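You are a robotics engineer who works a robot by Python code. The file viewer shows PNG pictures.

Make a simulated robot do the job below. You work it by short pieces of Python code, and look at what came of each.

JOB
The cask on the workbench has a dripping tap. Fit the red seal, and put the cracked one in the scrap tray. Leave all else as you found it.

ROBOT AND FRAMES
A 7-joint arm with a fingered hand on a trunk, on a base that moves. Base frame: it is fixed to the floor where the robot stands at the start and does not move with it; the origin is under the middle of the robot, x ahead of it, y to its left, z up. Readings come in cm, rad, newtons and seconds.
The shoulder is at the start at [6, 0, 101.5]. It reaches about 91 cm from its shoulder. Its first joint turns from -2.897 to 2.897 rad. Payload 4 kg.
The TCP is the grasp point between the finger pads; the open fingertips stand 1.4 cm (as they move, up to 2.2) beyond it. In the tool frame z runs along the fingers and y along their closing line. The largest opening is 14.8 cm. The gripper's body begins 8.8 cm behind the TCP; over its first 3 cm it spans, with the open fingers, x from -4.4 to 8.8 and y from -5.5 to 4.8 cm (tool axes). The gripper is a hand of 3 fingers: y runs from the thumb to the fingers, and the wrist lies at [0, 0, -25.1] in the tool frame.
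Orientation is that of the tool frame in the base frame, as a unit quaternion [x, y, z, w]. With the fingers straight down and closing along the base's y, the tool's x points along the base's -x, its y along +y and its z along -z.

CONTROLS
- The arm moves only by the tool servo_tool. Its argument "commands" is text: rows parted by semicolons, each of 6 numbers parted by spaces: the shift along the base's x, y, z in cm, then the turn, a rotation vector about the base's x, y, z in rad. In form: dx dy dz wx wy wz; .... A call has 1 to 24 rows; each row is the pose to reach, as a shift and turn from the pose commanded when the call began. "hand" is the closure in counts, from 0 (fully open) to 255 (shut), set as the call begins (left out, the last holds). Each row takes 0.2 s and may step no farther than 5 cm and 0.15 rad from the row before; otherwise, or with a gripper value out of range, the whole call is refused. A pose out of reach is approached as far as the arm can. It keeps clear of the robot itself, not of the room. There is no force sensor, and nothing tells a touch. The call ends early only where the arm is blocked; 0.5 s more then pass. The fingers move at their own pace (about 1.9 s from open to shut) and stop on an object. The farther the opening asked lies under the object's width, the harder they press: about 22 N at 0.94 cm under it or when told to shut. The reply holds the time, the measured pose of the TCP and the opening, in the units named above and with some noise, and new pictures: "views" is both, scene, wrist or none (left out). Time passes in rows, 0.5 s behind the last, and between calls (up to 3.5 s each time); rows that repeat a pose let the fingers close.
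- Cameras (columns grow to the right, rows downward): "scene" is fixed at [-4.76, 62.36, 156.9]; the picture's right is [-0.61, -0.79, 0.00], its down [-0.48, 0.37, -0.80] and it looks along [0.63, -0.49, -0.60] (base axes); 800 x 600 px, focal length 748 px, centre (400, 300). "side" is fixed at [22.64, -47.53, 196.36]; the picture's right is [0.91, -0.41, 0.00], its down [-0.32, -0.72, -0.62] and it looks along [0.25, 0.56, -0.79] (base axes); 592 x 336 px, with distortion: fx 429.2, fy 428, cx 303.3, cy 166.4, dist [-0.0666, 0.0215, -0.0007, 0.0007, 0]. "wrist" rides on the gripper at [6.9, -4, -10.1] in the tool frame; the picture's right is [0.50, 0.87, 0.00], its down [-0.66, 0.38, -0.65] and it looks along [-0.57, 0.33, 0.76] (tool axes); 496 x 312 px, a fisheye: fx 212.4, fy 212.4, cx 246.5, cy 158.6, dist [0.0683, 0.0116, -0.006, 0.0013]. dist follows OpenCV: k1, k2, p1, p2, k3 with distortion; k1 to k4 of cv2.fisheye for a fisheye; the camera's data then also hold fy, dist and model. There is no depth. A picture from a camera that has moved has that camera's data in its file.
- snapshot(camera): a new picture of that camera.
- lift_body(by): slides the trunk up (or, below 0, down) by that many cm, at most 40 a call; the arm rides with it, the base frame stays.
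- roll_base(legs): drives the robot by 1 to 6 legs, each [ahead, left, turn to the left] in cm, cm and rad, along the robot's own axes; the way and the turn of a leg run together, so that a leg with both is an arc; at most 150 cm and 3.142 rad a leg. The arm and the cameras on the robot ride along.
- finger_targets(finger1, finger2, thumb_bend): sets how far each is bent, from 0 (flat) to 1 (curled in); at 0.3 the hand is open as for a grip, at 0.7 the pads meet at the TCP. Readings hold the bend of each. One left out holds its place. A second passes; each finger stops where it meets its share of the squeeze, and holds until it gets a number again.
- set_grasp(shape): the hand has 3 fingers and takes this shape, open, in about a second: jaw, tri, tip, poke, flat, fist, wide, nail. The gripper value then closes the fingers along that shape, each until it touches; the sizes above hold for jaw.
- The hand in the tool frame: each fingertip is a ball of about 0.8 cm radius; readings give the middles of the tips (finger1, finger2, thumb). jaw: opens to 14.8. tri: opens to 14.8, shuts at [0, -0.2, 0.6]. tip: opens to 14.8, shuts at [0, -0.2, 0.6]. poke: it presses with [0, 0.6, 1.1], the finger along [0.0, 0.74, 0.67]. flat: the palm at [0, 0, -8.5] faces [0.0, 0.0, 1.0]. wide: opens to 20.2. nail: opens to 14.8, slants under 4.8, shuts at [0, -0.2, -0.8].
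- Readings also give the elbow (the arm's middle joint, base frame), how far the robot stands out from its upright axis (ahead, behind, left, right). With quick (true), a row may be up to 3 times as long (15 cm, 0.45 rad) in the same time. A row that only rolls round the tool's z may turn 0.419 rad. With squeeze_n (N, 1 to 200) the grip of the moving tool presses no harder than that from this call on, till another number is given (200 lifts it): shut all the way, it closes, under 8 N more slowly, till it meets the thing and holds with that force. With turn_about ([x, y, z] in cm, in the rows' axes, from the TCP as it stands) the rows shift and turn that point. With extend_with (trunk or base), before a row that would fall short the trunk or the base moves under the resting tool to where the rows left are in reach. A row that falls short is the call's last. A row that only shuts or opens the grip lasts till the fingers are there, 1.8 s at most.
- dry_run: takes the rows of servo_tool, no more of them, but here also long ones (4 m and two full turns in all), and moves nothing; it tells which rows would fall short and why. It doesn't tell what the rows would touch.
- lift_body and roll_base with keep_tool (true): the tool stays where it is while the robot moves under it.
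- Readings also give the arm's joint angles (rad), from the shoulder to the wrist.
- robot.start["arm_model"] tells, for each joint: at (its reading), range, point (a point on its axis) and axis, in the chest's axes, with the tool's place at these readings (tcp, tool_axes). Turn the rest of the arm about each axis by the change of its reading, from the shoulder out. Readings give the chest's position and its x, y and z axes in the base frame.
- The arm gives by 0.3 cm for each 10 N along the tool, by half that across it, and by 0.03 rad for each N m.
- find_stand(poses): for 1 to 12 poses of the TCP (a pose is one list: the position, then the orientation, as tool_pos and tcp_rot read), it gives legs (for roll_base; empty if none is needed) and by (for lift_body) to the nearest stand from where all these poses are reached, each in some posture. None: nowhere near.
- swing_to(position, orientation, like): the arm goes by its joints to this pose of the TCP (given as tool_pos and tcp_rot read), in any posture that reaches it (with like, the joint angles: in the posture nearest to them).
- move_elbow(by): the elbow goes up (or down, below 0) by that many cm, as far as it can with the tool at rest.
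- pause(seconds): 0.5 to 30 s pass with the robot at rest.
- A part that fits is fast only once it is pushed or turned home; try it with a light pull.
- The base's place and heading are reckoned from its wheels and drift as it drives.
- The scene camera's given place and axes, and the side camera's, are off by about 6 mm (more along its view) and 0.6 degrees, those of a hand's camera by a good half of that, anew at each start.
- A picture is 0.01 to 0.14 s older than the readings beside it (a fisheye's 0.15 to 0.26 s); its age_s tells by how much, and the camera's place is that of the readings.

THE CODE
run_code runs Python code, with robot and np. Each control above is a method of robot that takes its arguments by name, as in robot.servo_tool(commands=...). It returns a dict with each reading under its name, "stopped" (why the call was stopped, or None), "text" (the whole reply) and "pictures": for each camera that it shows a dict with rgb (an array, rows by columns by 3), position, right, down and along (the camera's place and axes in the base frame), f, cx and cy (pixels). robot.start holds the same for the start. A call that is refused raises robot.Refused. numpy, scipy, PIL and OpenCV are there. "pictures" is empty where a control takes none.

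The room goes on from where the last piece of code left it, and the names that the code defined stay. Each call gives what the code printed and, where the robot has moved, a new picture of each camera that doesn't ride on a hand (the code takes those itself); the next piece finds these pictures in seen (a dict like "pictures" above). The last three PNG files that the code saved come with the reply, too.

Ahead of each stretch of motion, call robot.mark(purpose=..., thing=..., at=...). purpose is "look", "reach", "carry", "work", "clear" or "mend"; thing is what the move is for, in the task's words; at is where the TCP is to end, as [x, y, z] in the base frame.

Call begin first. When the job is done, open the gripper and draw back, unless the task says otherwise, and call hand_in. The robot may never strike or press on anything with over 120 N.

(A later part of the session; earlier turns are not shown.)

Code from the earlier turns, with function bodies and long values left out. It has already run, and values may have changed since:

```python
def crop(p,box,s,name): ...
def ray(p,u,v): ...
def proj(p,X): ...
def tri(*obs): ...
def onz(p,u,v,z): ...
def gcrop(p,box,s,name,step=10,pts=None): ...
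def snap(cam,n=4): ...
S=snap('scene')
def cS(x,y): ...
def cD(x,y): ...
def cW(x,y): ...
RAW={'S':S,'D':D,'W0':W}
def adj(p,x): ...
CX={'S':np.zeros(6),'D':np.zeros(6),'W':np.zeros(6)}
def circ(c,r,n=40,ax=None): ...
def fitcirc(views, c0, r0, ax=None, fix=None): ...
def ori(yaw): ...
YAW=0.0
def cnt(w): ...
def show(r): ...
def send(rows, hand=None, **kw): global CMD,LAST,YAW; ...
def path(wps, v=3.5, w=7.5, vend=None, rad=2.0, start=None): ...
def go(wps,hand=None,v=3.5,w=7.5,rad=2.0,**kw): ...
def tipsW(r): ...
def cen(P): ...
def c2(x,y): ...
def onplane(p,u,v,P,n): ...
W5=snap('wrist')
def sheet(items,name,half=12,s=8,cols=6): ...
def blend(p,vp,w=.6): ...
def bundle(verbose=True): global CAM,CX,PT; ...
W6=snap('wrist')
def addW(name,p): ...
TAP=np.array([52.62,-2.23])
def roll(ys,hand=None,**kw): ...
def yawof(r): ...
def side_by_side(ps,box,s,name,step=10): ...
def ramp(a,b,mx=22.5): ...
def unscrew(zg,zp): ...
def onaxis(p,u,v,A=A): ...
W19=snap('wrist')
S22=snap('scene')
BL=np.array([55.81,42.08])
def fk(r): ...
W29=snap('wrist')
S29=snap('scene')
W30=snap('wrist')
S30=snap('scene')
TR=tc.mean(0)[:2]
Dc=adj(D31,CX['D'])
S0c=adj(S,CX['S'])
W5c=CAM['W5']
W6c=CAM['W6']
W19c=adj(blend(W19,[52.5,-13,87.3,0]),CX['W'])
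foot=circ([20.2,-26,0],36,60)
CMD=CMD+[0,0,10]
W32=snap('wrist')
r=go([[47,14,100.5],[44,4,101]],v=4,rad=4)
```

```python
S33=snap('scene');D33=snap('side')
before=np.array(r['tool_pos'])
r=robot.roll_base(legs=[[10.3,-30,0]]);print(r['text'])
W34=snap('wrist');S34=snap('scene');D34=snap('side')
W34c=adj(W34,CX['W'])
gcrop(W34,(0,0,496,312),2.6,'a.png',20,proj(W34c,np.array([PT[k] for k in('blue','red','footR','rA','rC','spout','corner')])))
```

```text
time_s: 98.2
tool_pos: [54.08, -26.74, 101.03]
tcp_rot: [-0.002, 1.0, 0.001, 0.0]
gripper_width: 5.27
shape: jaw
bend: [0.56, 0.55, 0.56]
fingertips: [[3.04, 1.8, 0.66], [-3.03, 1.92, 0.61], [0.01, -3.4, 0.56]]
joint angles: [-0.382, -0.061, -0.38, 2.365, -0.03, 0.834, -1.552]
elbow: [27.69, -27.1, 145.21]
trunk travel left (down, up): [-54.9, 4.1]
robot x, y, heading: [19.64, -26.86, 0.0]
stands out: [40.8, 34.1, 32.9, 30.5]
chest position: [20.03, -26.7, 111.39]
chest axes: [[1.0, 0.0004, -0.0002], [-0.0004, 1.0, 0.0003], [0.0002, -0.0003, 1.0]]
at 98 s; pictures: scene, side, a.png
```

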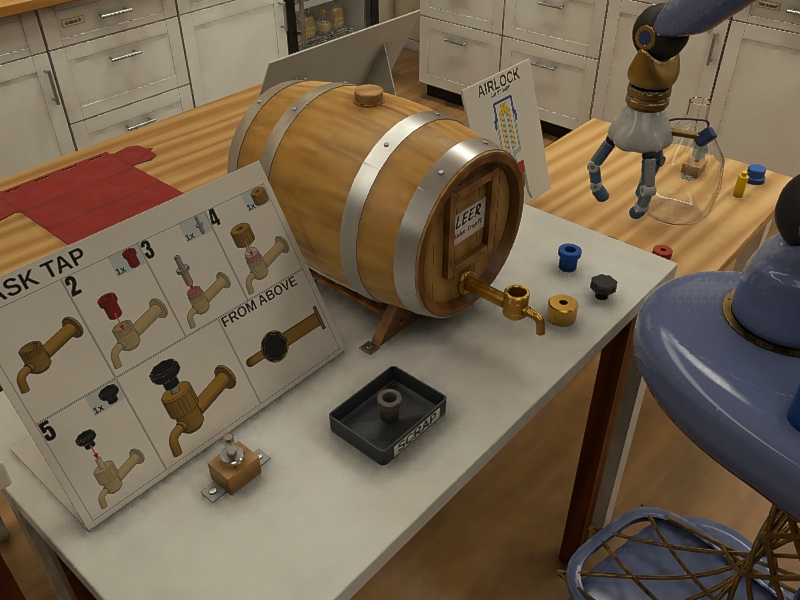

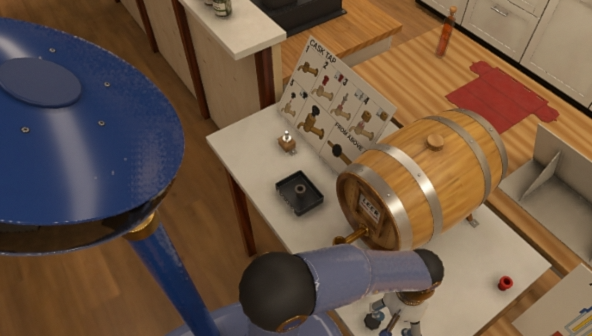

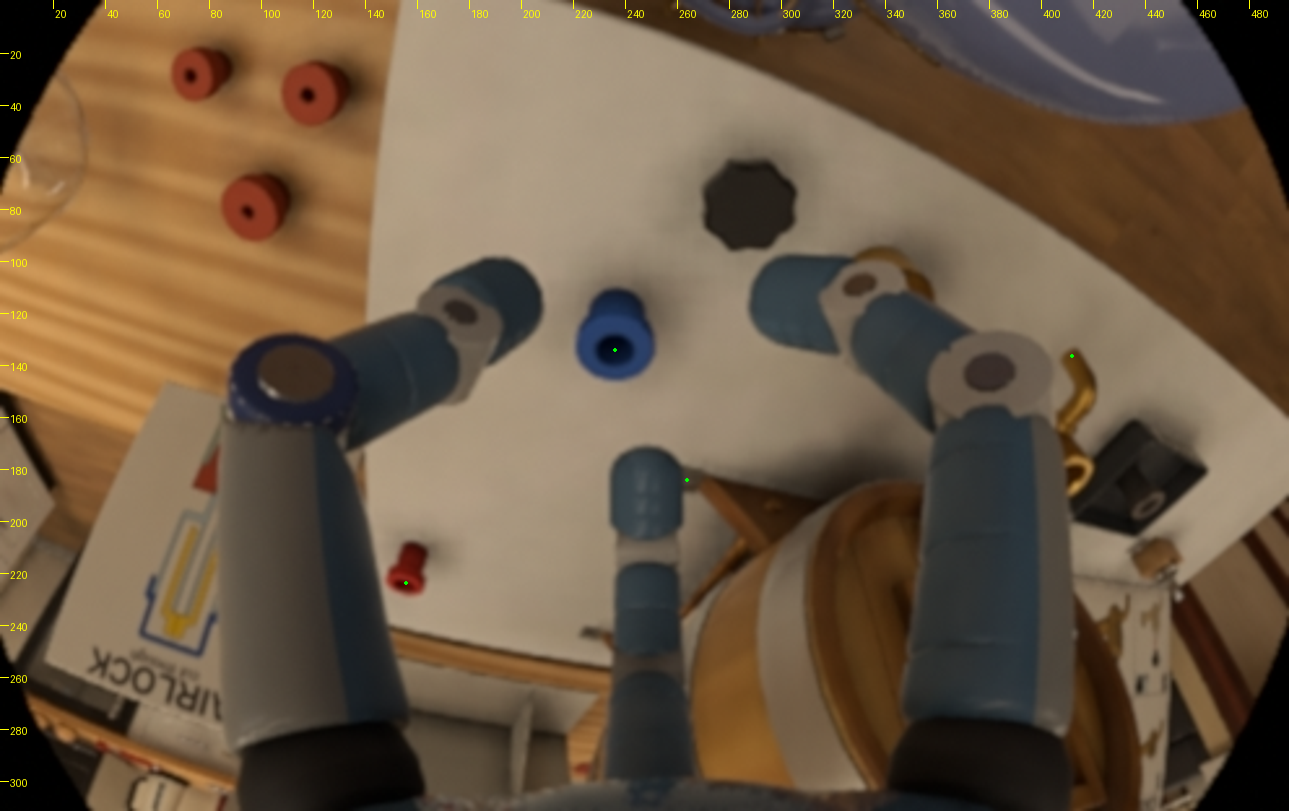

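```python
CMD=np.array([54.2,-26.65,101.0])
RED=np.array([89.84,-28.39])
dd=lambda p:'%.2f %.2f %.2f 0 0 0'%tuple(np.array(p)-CMD)
t=robot.dry_run(commands=dd([*RED,96])+';'+dd([*RED,88.7]))['text'];print(t)
if 'every row is in reach' in t:
    r=go([[86,-28.3,97],[*RED,95],[*RED,92]],v=4.2,rad=4)
    W35=snap('wrist');D35=snap('side');addW('W35',W35)
    pts=np.vstack([circ([*RED,88.45],1.62,24),circ([*RED,88.45],.92,16),circ([*RED,84.95],1.2,16)])
    gcrop(W35,(190,50,305,180),8,'a.png',10,proj(adj(RAW['W35'],CX['W']),pts))
    gcrop(W35,(0,0,496,312),2.4,'b.png',20)
```

```text
every row is in reach
fingertips at the last pose, as now bent (base frame): [[86.8, -26.9, 88.2], [92.8, -26.8, 88.2], [89.8, -32.1, 88.2]]
{'stopped': None, 'time_s': 100.9, 'tool_pos': [89.66, -28.58, 92.24], 'tcp_rot': [-0.002, 1.0, 0.001, 0.0], 'gripper_width': 5.27, 'fingertips': [[3.04, 1.8, 0.66], [-3.03, 1.92, 0.61], [0.01, -3.4, 0.56]], 'joint angles': [-0.07, 1.119, -0.283, 0.761, 0.265, 1.288, -1.707]}
W35 [-0.06 -0.12  0.13]
at 101 s; pictures: scene, side, a.png, b.png
```

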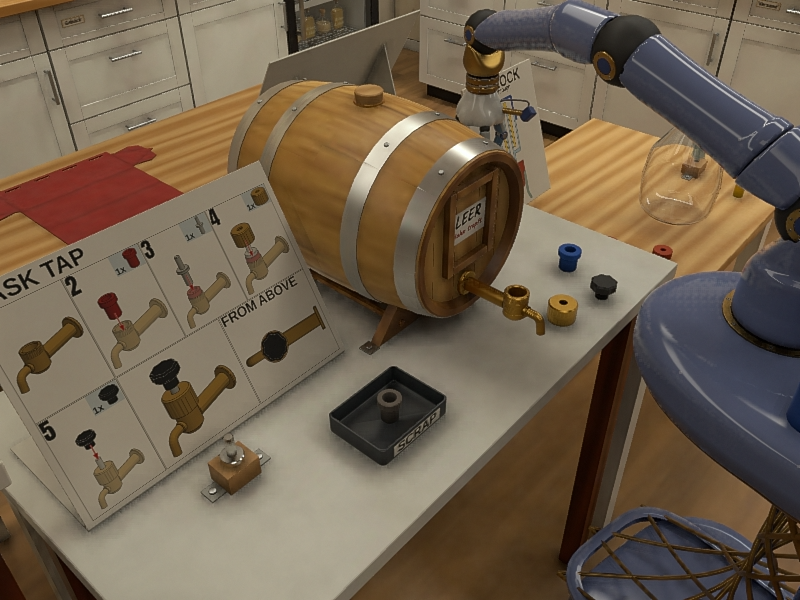

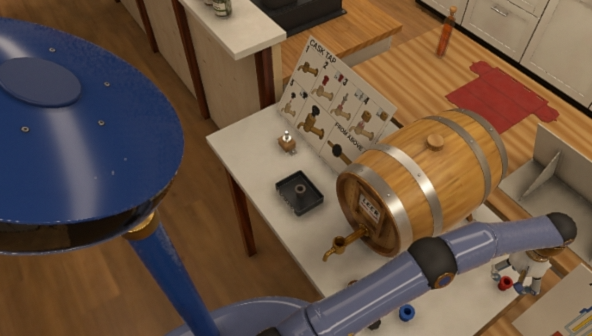

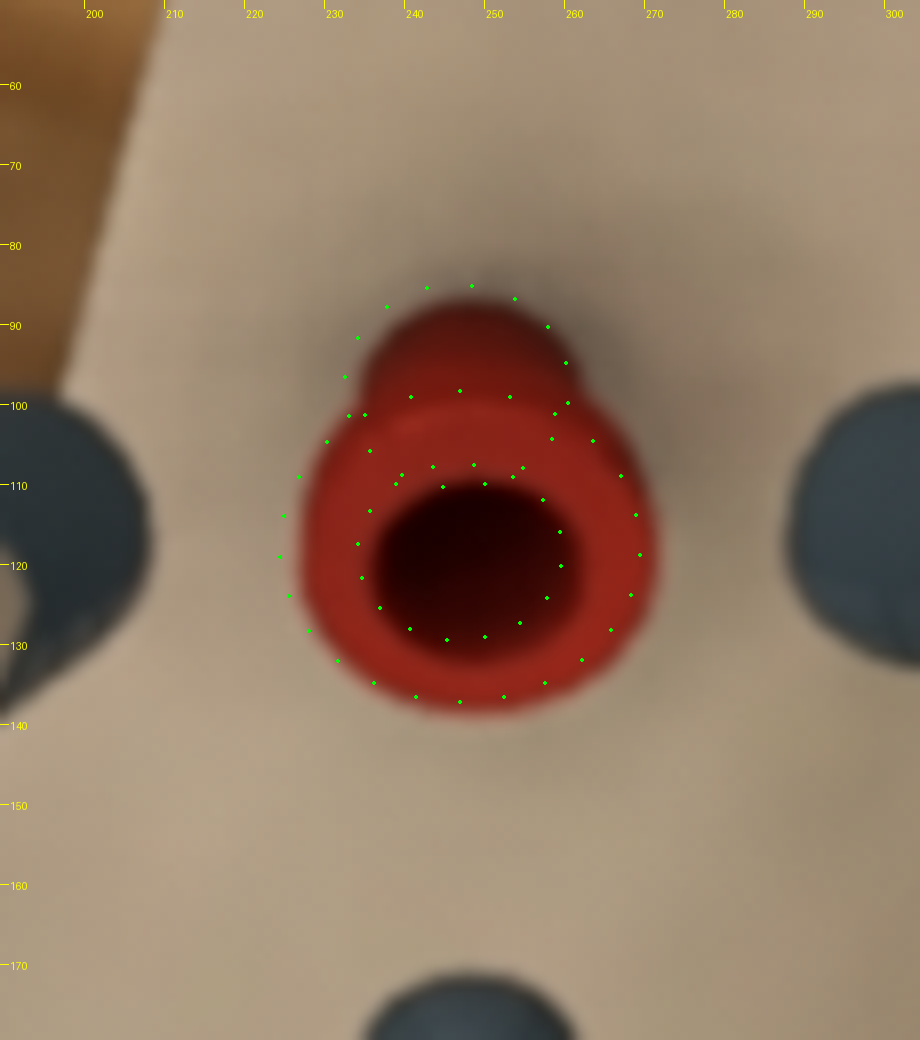

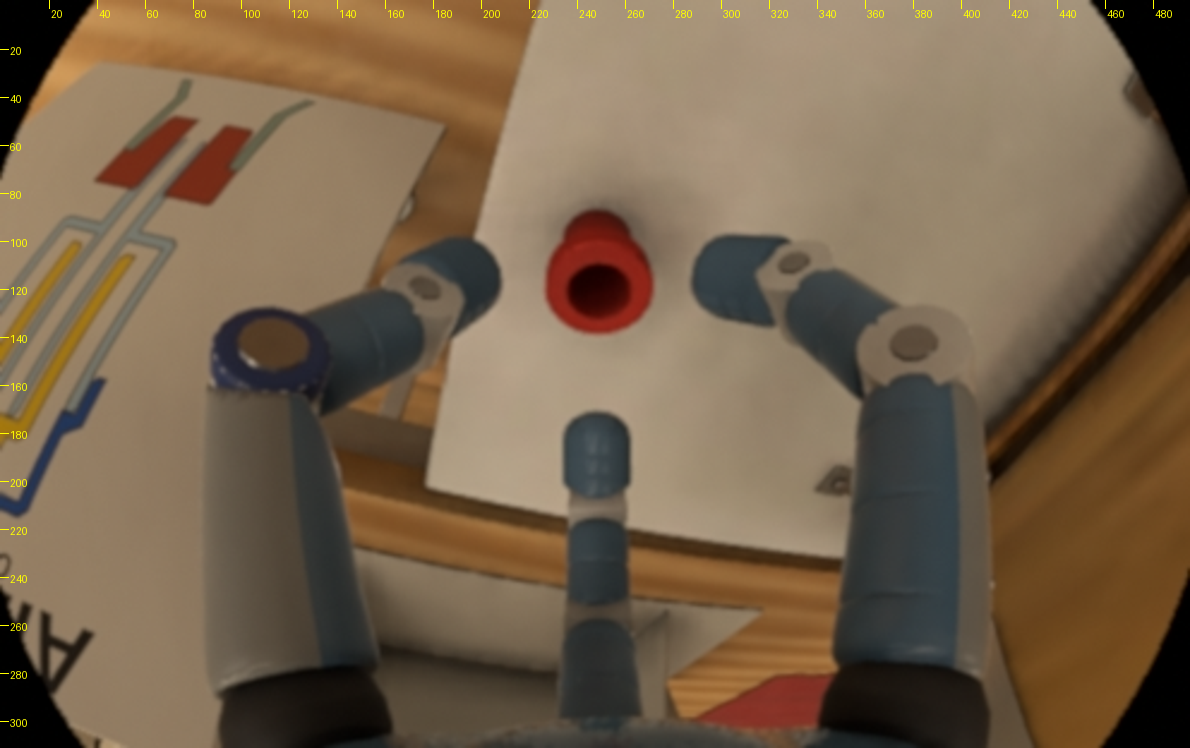

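```python
RED=np.array([89.95,-28.12])
r=send([[*RED,91,0],[*RED,89.7,0],[*RED,88.85,0]]);show(r);print(fk(r))
W36=snap('wrist');addW('W36',W36)
pts=np.vstack([circ([*RED,88.45],1.62,24),circ([*RED,88.45],.92,16),circ([*RED,84.95],1.2,16)])
im=gcrop(W36,(190,70,305,200),6,'a.png',10,proj(adj(RAW['W36'],CX['W']),pts))
side_by_side([W36,W30],(200,85,295,180),7,'b.png')
```

```text
{'stopped': None, 'time_s': 101.9, 'tool_pos': [89.84, -28.26, 89.08], 'tcp_rot': [-0.001, 1.0, 0.001, 0.0], 'gripper_width': 5.27, 'fingertips': [[3.04, 1.8, 0.66], [-3.03, 1.92, 0.61], [0.01, -3.4, 0.56]], 'joint angles': [-0.073, 1.164, -0.271, 0.77, 0.265, 1.234, -1.702]}
[ 89.79665601 -28.2582471   89.03859465]
W36 [-0.01 -0.06  0.12]
at 102 s; pictures: scene, side, a.png, b.png
```

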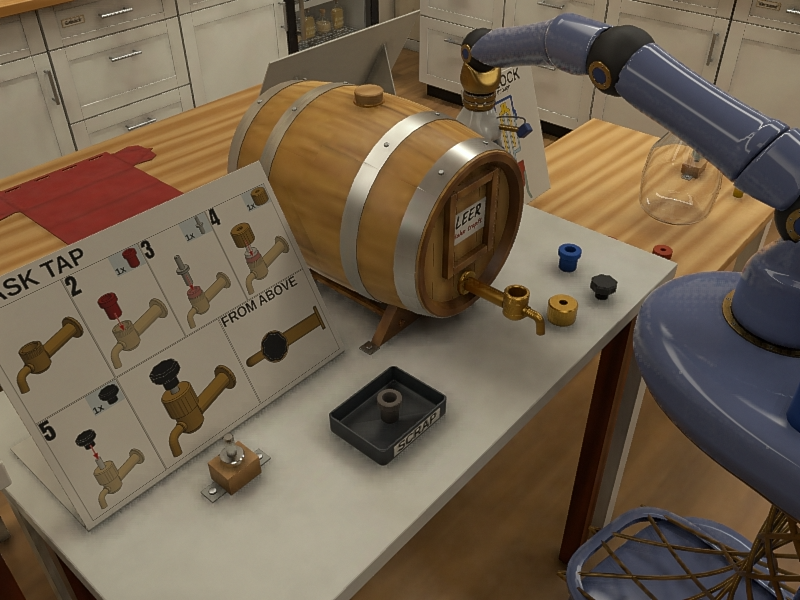

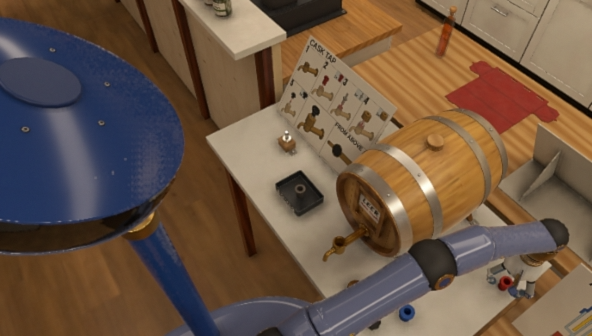

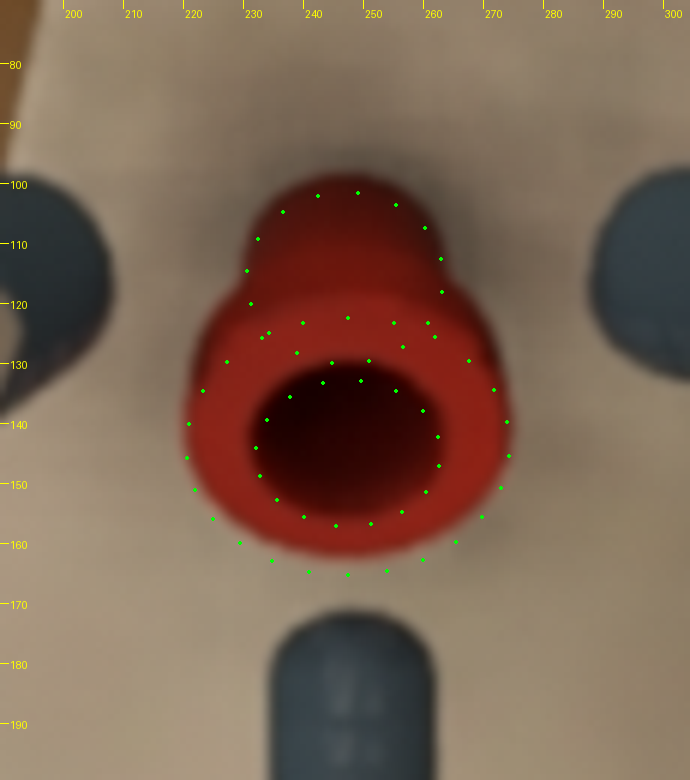

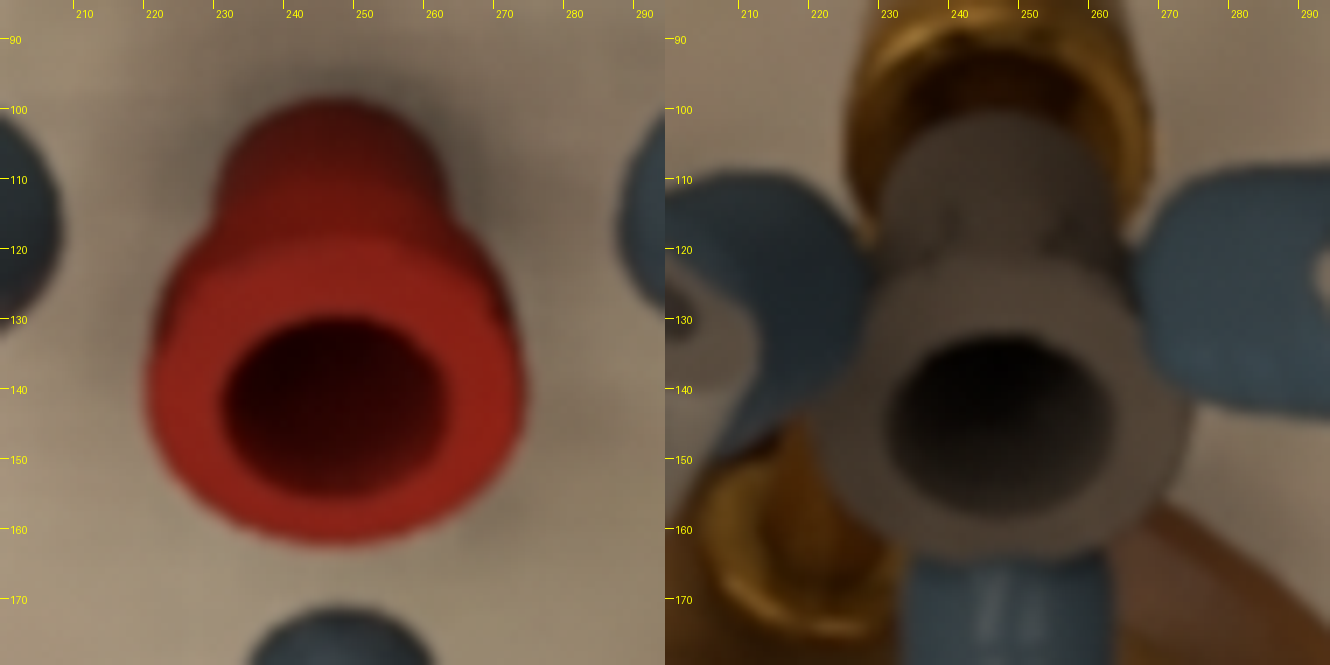

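```python
RED=np.array([89.88,-28.16])
r=send([[*RED,88.68,0]]*5,hand=255);show(r);print(cen(r['fingertips']),fk(r))
W37=snap('wrist')
robot.mark(purpose='carry',thing='red seal',at=[*TAP,96.2])
r=send([[*RED,89.3,0],[*RED,90.6,0],[89.6,-28.16,92.8,0]]);show(r)
W38=snap('wrist')
side_by_side([W37,W38,W30],(200,85,295,180),5,'a.png')
```

```text
{'stopped': None, 'time_s': 103.4, 'tool_pos': [89.79, -28.23, 88.8], 'tcp_rot': [-0.001, 1.0, 0.001, 0.0], 'gripper_width': 2.64, 'fingertips': [[1.84, 1.23, 0.61], [-1.9, 1.04, 0.45], [-0.02, -2.01, 0.6]], 'joint angles': [-0.072, 1.162, -0.271, 0.777, 0.265, 1.227, -1.703]}
(array([0.02, 0.12]), 2.13) [ 89.78798618 -28.37789497  88.9509474 ]
{'stopped': None, 'time_s': 104.5, 'tool_pos': [89.53, -28.11, 92.76], 'tcp_rot': [-0.001, 1.0, 0.0, 0.001], 'gripper_width': 2.56, 'fingertips': [[1.78, 1.17, 0.59], [-1.9, 1.04, 0.45], [0.04, -1.85, 0.66]], 'joint angles': [-0.075, 1.094, -0.271, 0.785, 0.251, 1.285, -1.698]}
at 104 s; pictures: scene, side, a.png
```

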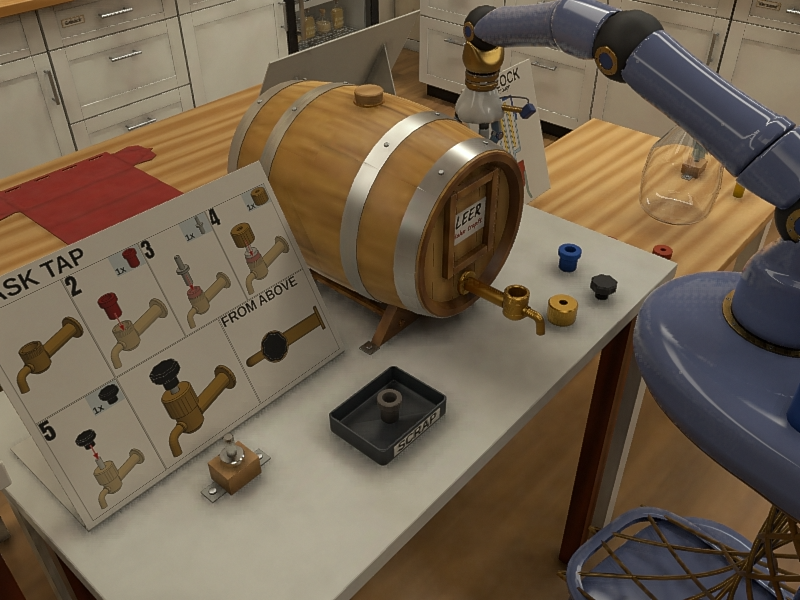

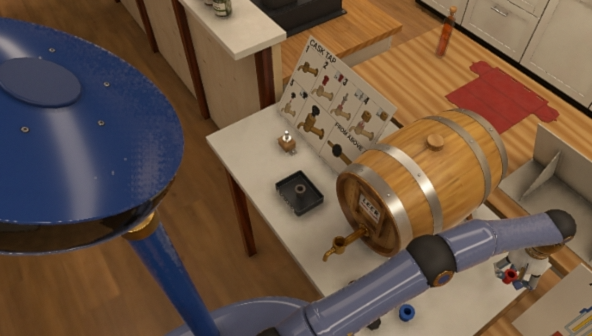

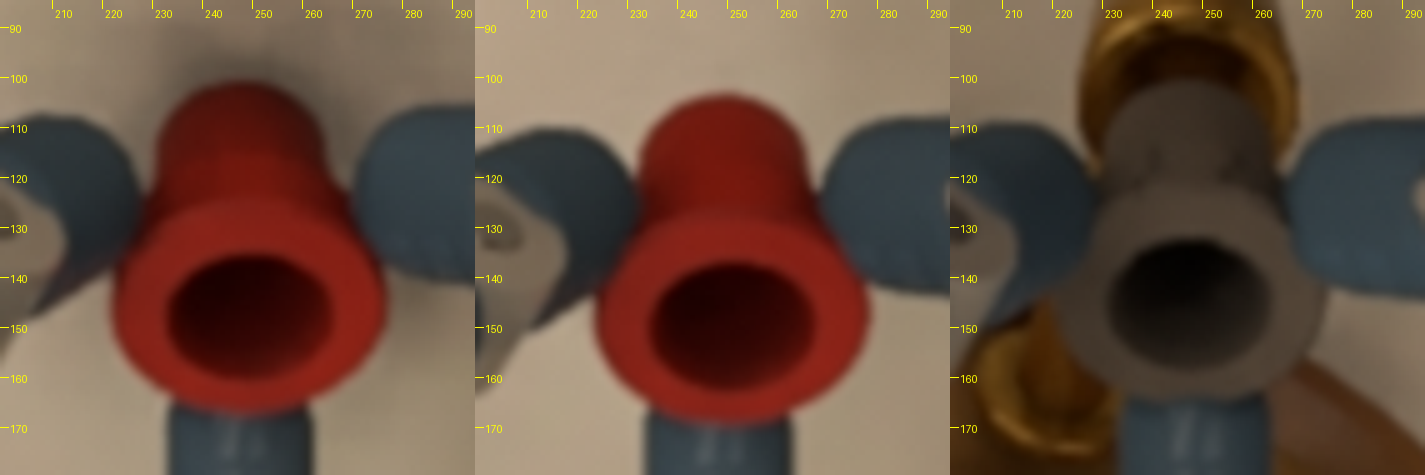

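```python
r=go([[84,-28,97.5],[59,-26,100.5],[52,-14,101.8],[52.6,-2.35,101.8],[52.6,-2.35,100.3]],v=4.2,rad=5)
W39=snap('wrist');S39=snap('scene');addW('W39',W39)
side_by_side([W39,W30],(200,65,295,180),7,'a.png')
side_by_side([S39,S30],(490,235,550,325),10,'b.png')
```

```text
{'stopped': None, 'time_s': 107.9, 'tool_pos': [52.45, -2.36, 100.49], 'tcp_rot': [-0.003, 1.0, -0.001, 0.001], 'gripper_width': 2.56, 'fingertips': [[1.86, 1.08, 0.6], [-1.9, 1.04, 0.45], [0.04, -1.85, 0.66]], 'joint angles': [-0.712, 0.164, 0.03, 2.122, -0.007, 0.857, -0.827]}
W39 [-0.03  0.    0.11]
at 108 s; pictures: scene, side, a.png, b.png
```

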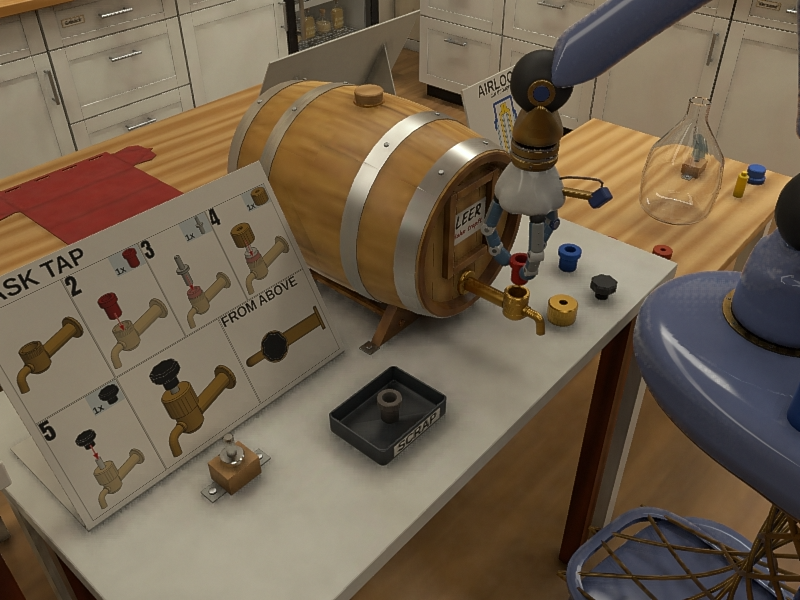

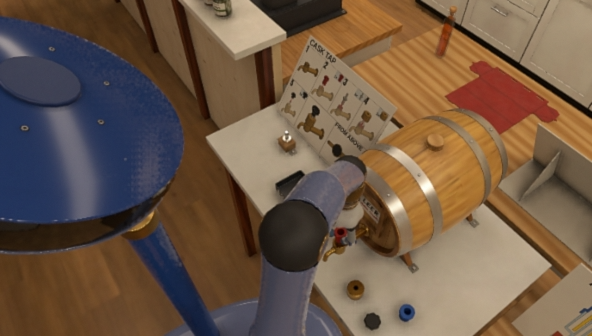

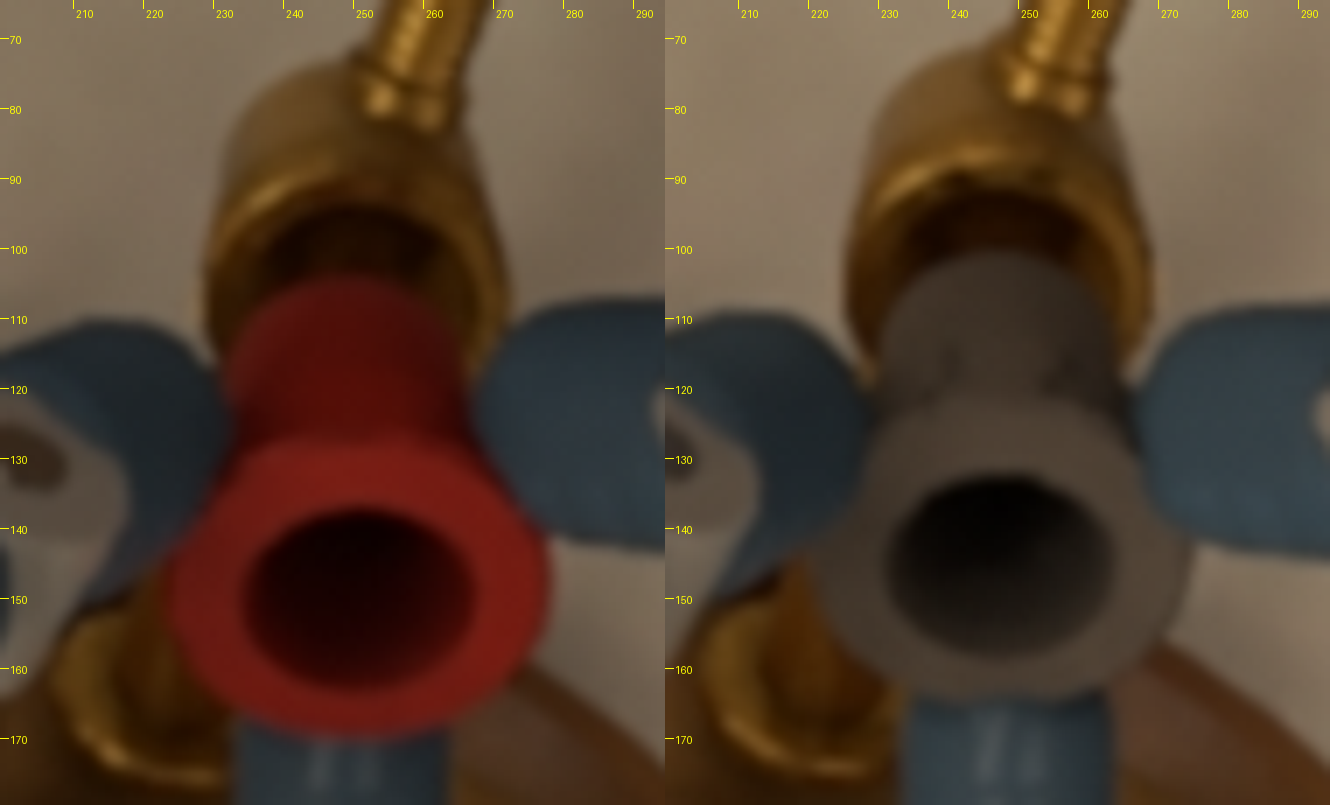

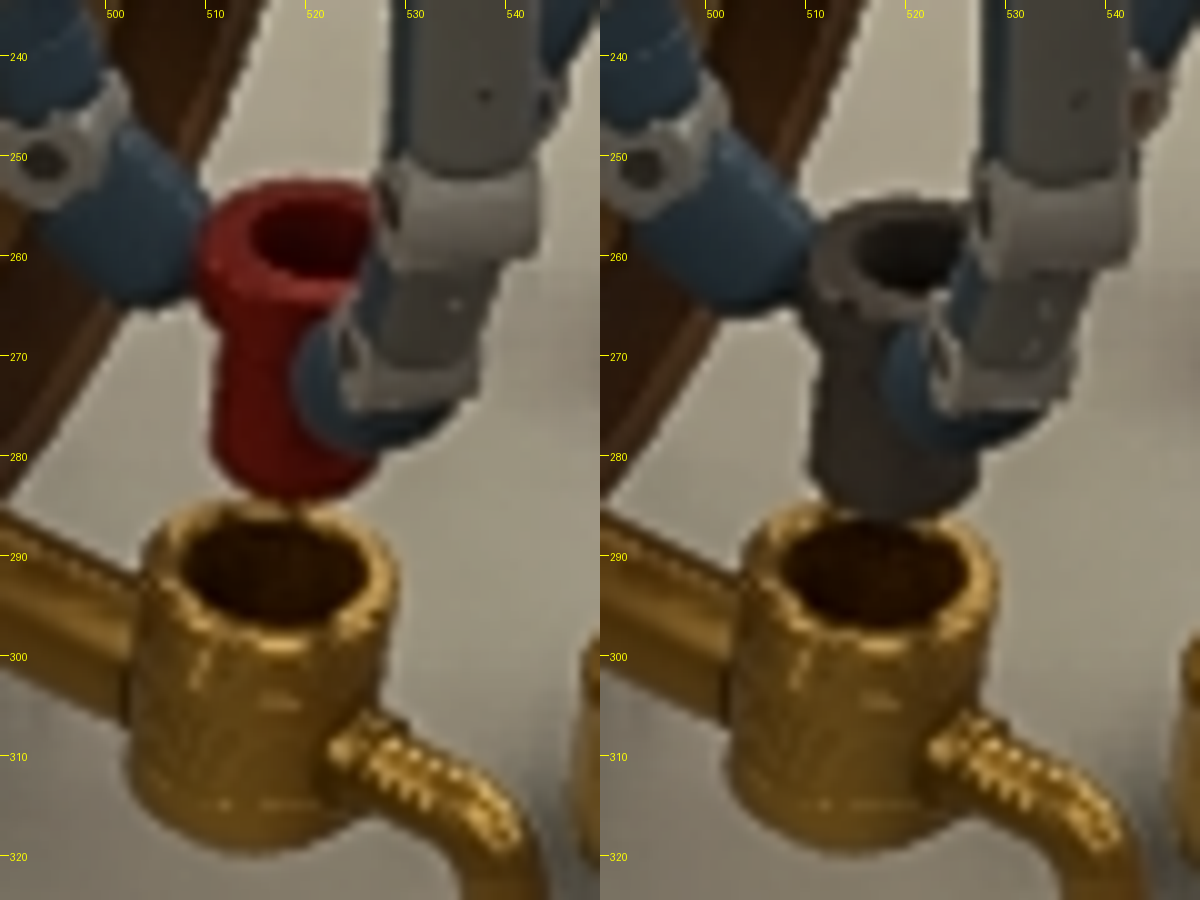

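```python
TB=np.array([52.57,-2.29])
r=send([[*TB,z,0] for z in (99.5,98.8,98.3,97.8,97.2,96.6,96.1,95.8)]);show(r);print(fk(r))
W40=snap('wrist');S40=snap('scene')
side_by_side([W40,W29],(200,75,295,180),7,'a.png')
side_by_side([S40,S29],(490,255,550,325),10,'b.png')
```

```text
{'stopped': None, 'time_s': 110.1, 'tool_pos': [52.5, -2.37, 95.86], 'tcp_rot': [-0.002, 1.0, 0.001, -0.001], 'gripper_width': 2.52, 'fingertips': [[1.86, 1.08, 0.6], [-1.9, 1.04, 0.45], [0.04, -1.85, 0.66]], 'joint angles': [-0.77, 0.253, -0.033, 2.176, 0.014, 0.709, -0.848]}
[52.6166819  -2.31009657 96.03404489]
at 110 s; pictures: scene, side, a.png, b.png
```

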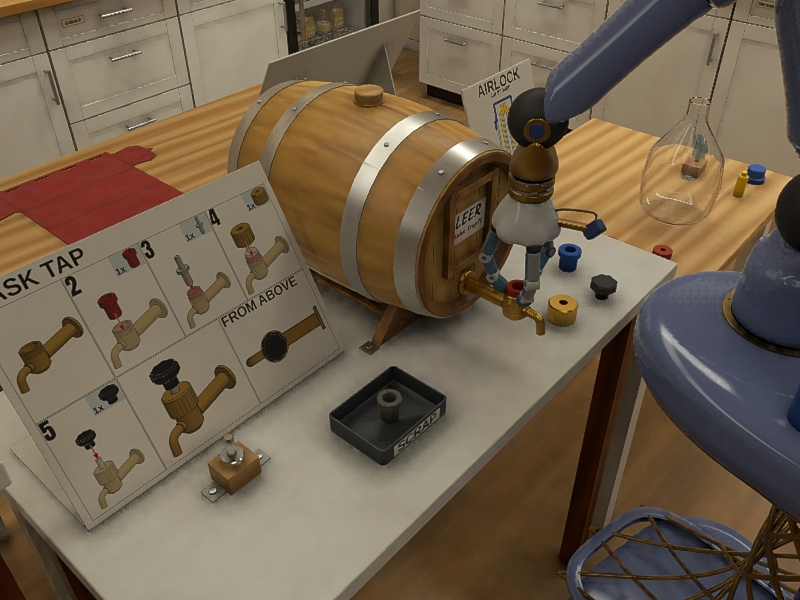

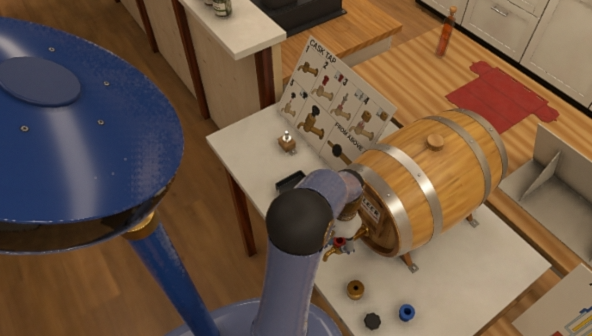

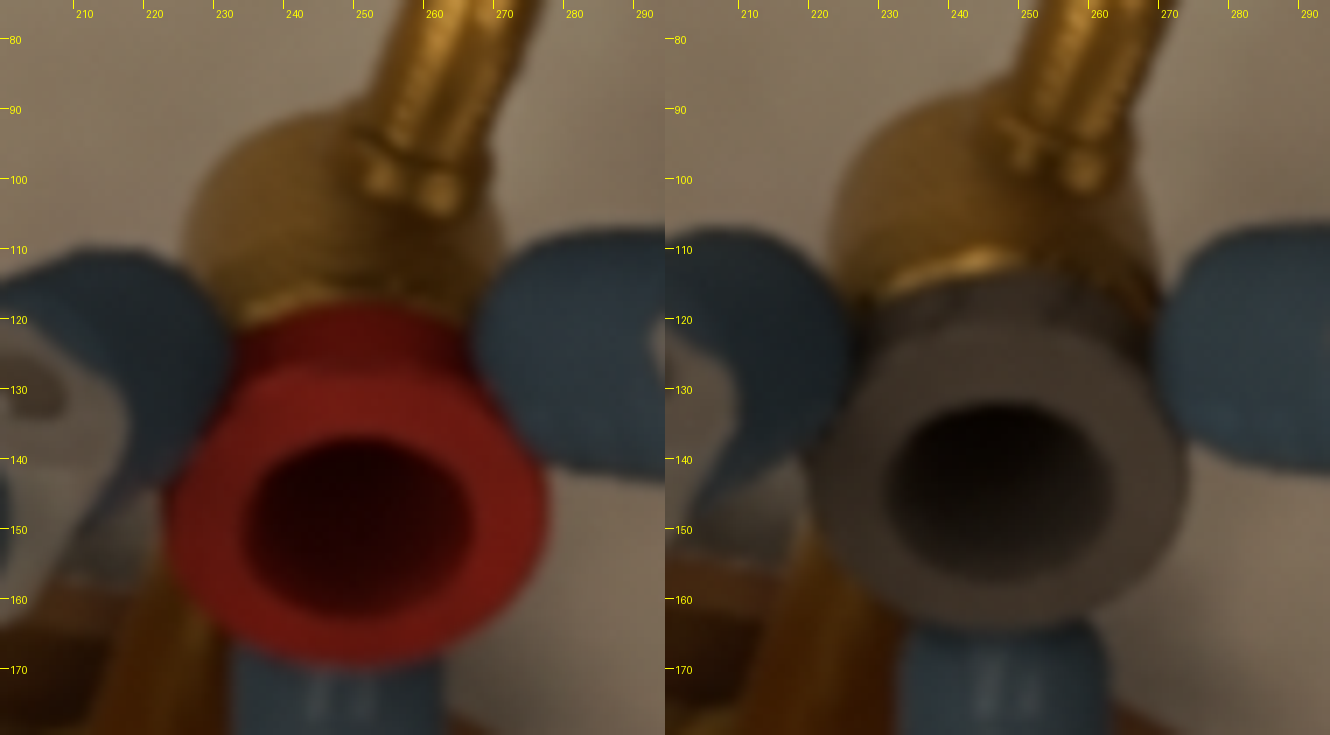

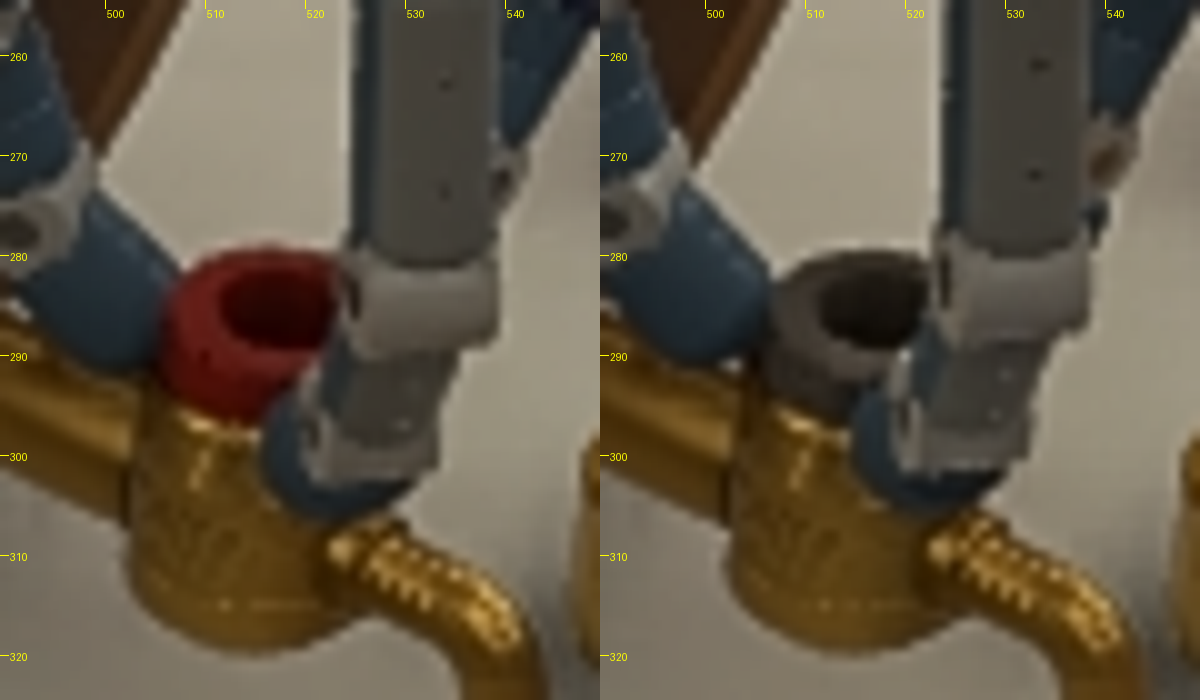

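```python
robot.mark(purpose='work',thing='red seal',at=[*TB,95.4])
r=send([[*TB,95.6,0],[*TB,95.4,0]]);show(r);print(fk(r))
S41=snap('scene');W41=snap('wrist')
robot.mark(purpose='clear',thing='red seal',at=[*TB,100.5])
r=send([[*TB,95.85,0]],hand=cnt(4.8))
r=send([[*TB,97,0],[*TB,99,0],[52.3,-2.1,101,0]]);show(r)
S42=snap('scene');W42=snap('wrist')
side_by_side([S40,S41,S42,S22],(497,270,537,325),9,'a.png')
side_by_side([W42,W41],(200,65,295,180),7,'b.png')
```

```text
{'stopped': None, 'time_s': 111.0, 'tool_pos': [52.42, -2.33, 95.78], 'tcp_rot': [-0.002, 1.0, 0.002, 0.0], 'gripper_width': 2.55, 'fingertips': [[1.86, 1.08, 0.6], [-1.9, 1.04, 0.45], [0.04, -1.85, 0.66]], 'joint angles': [-0.768, 0.257, -0.033, 2.178, 0.016, 0.703, -0.85]}
[52.61638558 -2.37141814 95.8700896 ]
{'stopped': None, 'time_s': 113.1, 'tool_pos': [52.25, -2.39, 100.95], 'tcp_rot': [-0.002, 1.0, 0.001, -0.001], 'gripper_width': 4.74, 'fingertips': [[2.8, 1.57, 0.67], [-2.81, 1.61, 0.56], [0.04, -3.17, 0.57]], 'joint angles': [-0.766, 0.148, -0.024, 2.122, 0.005, 0.867, -0.836]}
at 113 s; pictures: scene, side, a.png, b.png
```

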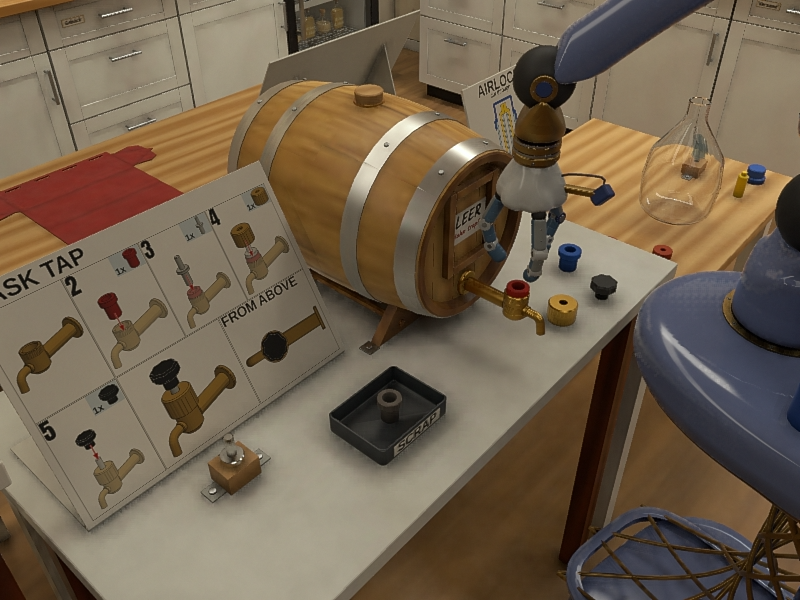

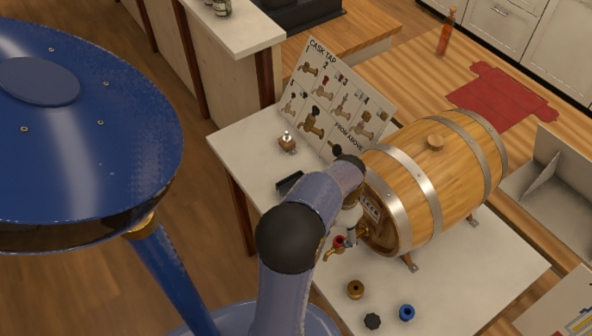

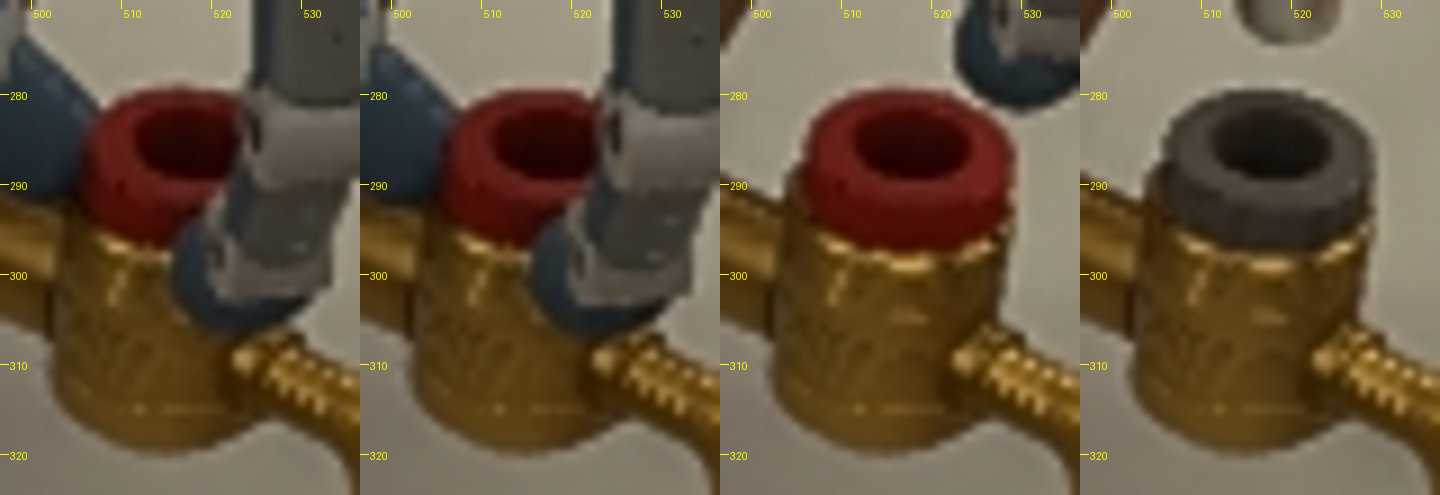

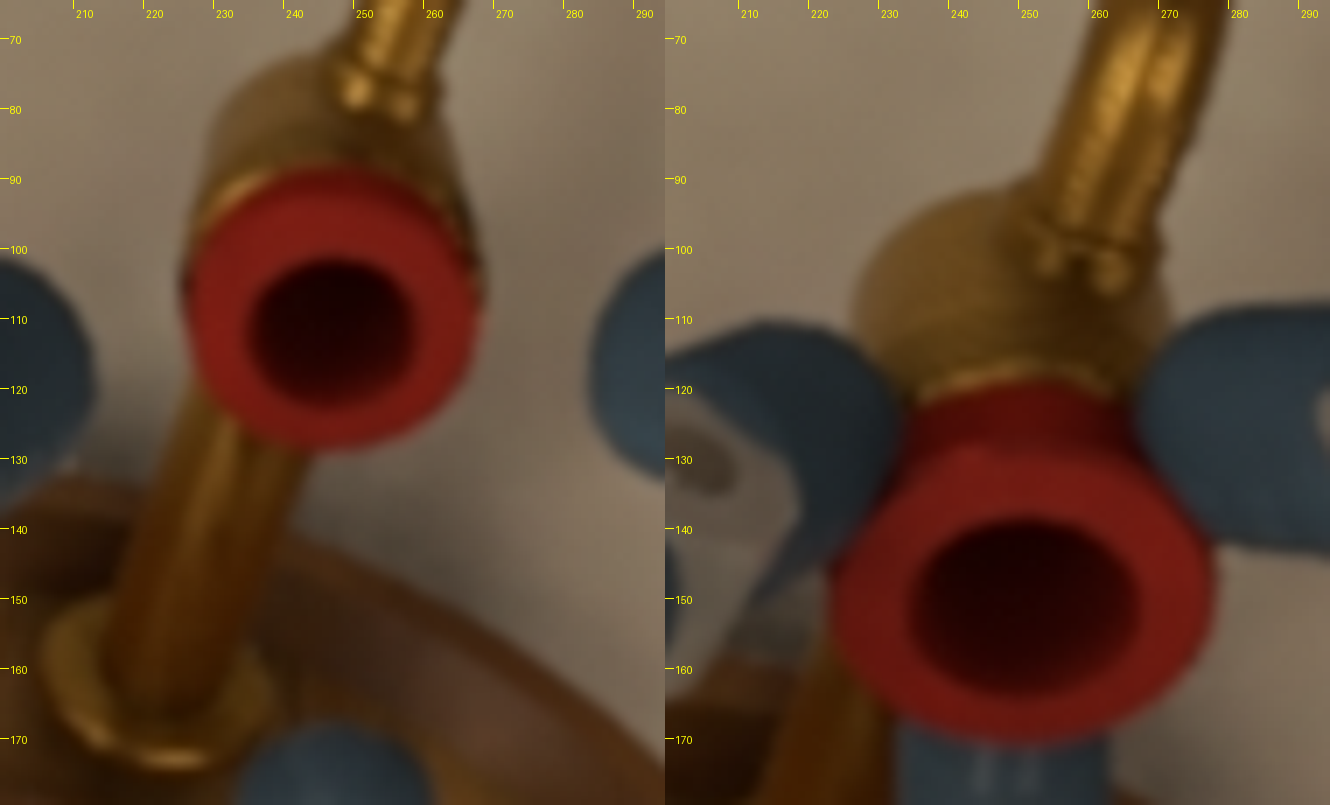

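```python
robot.mark(purpose='reach',thing='spindle',at=[*BL,90.9])
c0=np.array(r['chest position']);p0=np.array(r['tool_pos'])
r=robot.roll_base(legs=[[-7.8,19,0]]);print(r['text'])
print(np.array(r['chest position'])-c0,np.array(r['tool_pos'])-p0)
dl=(np.array(r['chest position'])-c0+np.array(r['tool_pos'])-p0)/2;dl[2]=0
CMD=CMD+dl;print(CMD,yawof(r))
print(robot.dry_run(commands=dd([*BL,97])+';'+dd([*BL,90.8]))['text'])
W43=snap('wrist');addW('W43',W43)
gcrop(W43,(0,0,496,312),2.6,'a.png',20,proj(adj(RAW['W43'],CX['W']),np.array([PT[k] for k in('block','cardK','footL','spout','cornerL','rB')]+[[52.6,-2.25,95.93]])))
```

```text
time_s: 115.3
tool_pos: [44.26, 16.72, 101.11]
tcp_rot: [-0.002, 1.0, 0.001, -0.001]
gripper_width: 4.74
shape: jaw
bend: [0.57, 0.57, 0.57]
fingertips: [[2.8, 1.57, 0.67], [-2.81, 1.61, 0.56], [0.04, -3.17, 0.57]]
joint angles: [-0.768, 0.148, -0.024, 2.122, 0.005, 0.869, -0.836]
elbow: [24.35, -1.79, 144.15]
trunk travel left (down, up): [-55.0, 4.0]
robot x, y, heading: [12.0, -7.38, -0.002]
stands out: [38.8, 30.9, 32.9, 30.0]
chest position: [12.03, -7.46, 111.51]
chest axes: [[1.0, 0.0005, -0.0001], [-0.0005, 1.0, 0.0004], [0.0001, -0.0004, 1.0]]
[-8.07 19.11  0.03] [-7.99 19.11  0.16]
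[ 44.27  17.01 101.  ] [0.2 0.1 0.1]
every row is in reach
fingertips at the last pose, as now bent (base frame): [[53.0, 43.4, 90.2], [58.6, 43.4, 90.2], [55.8, 38.6, 90.2]]
W43 [ 0.07 -0.3  -0.05]
at 115 s; pictures: scene, side, a.png
```

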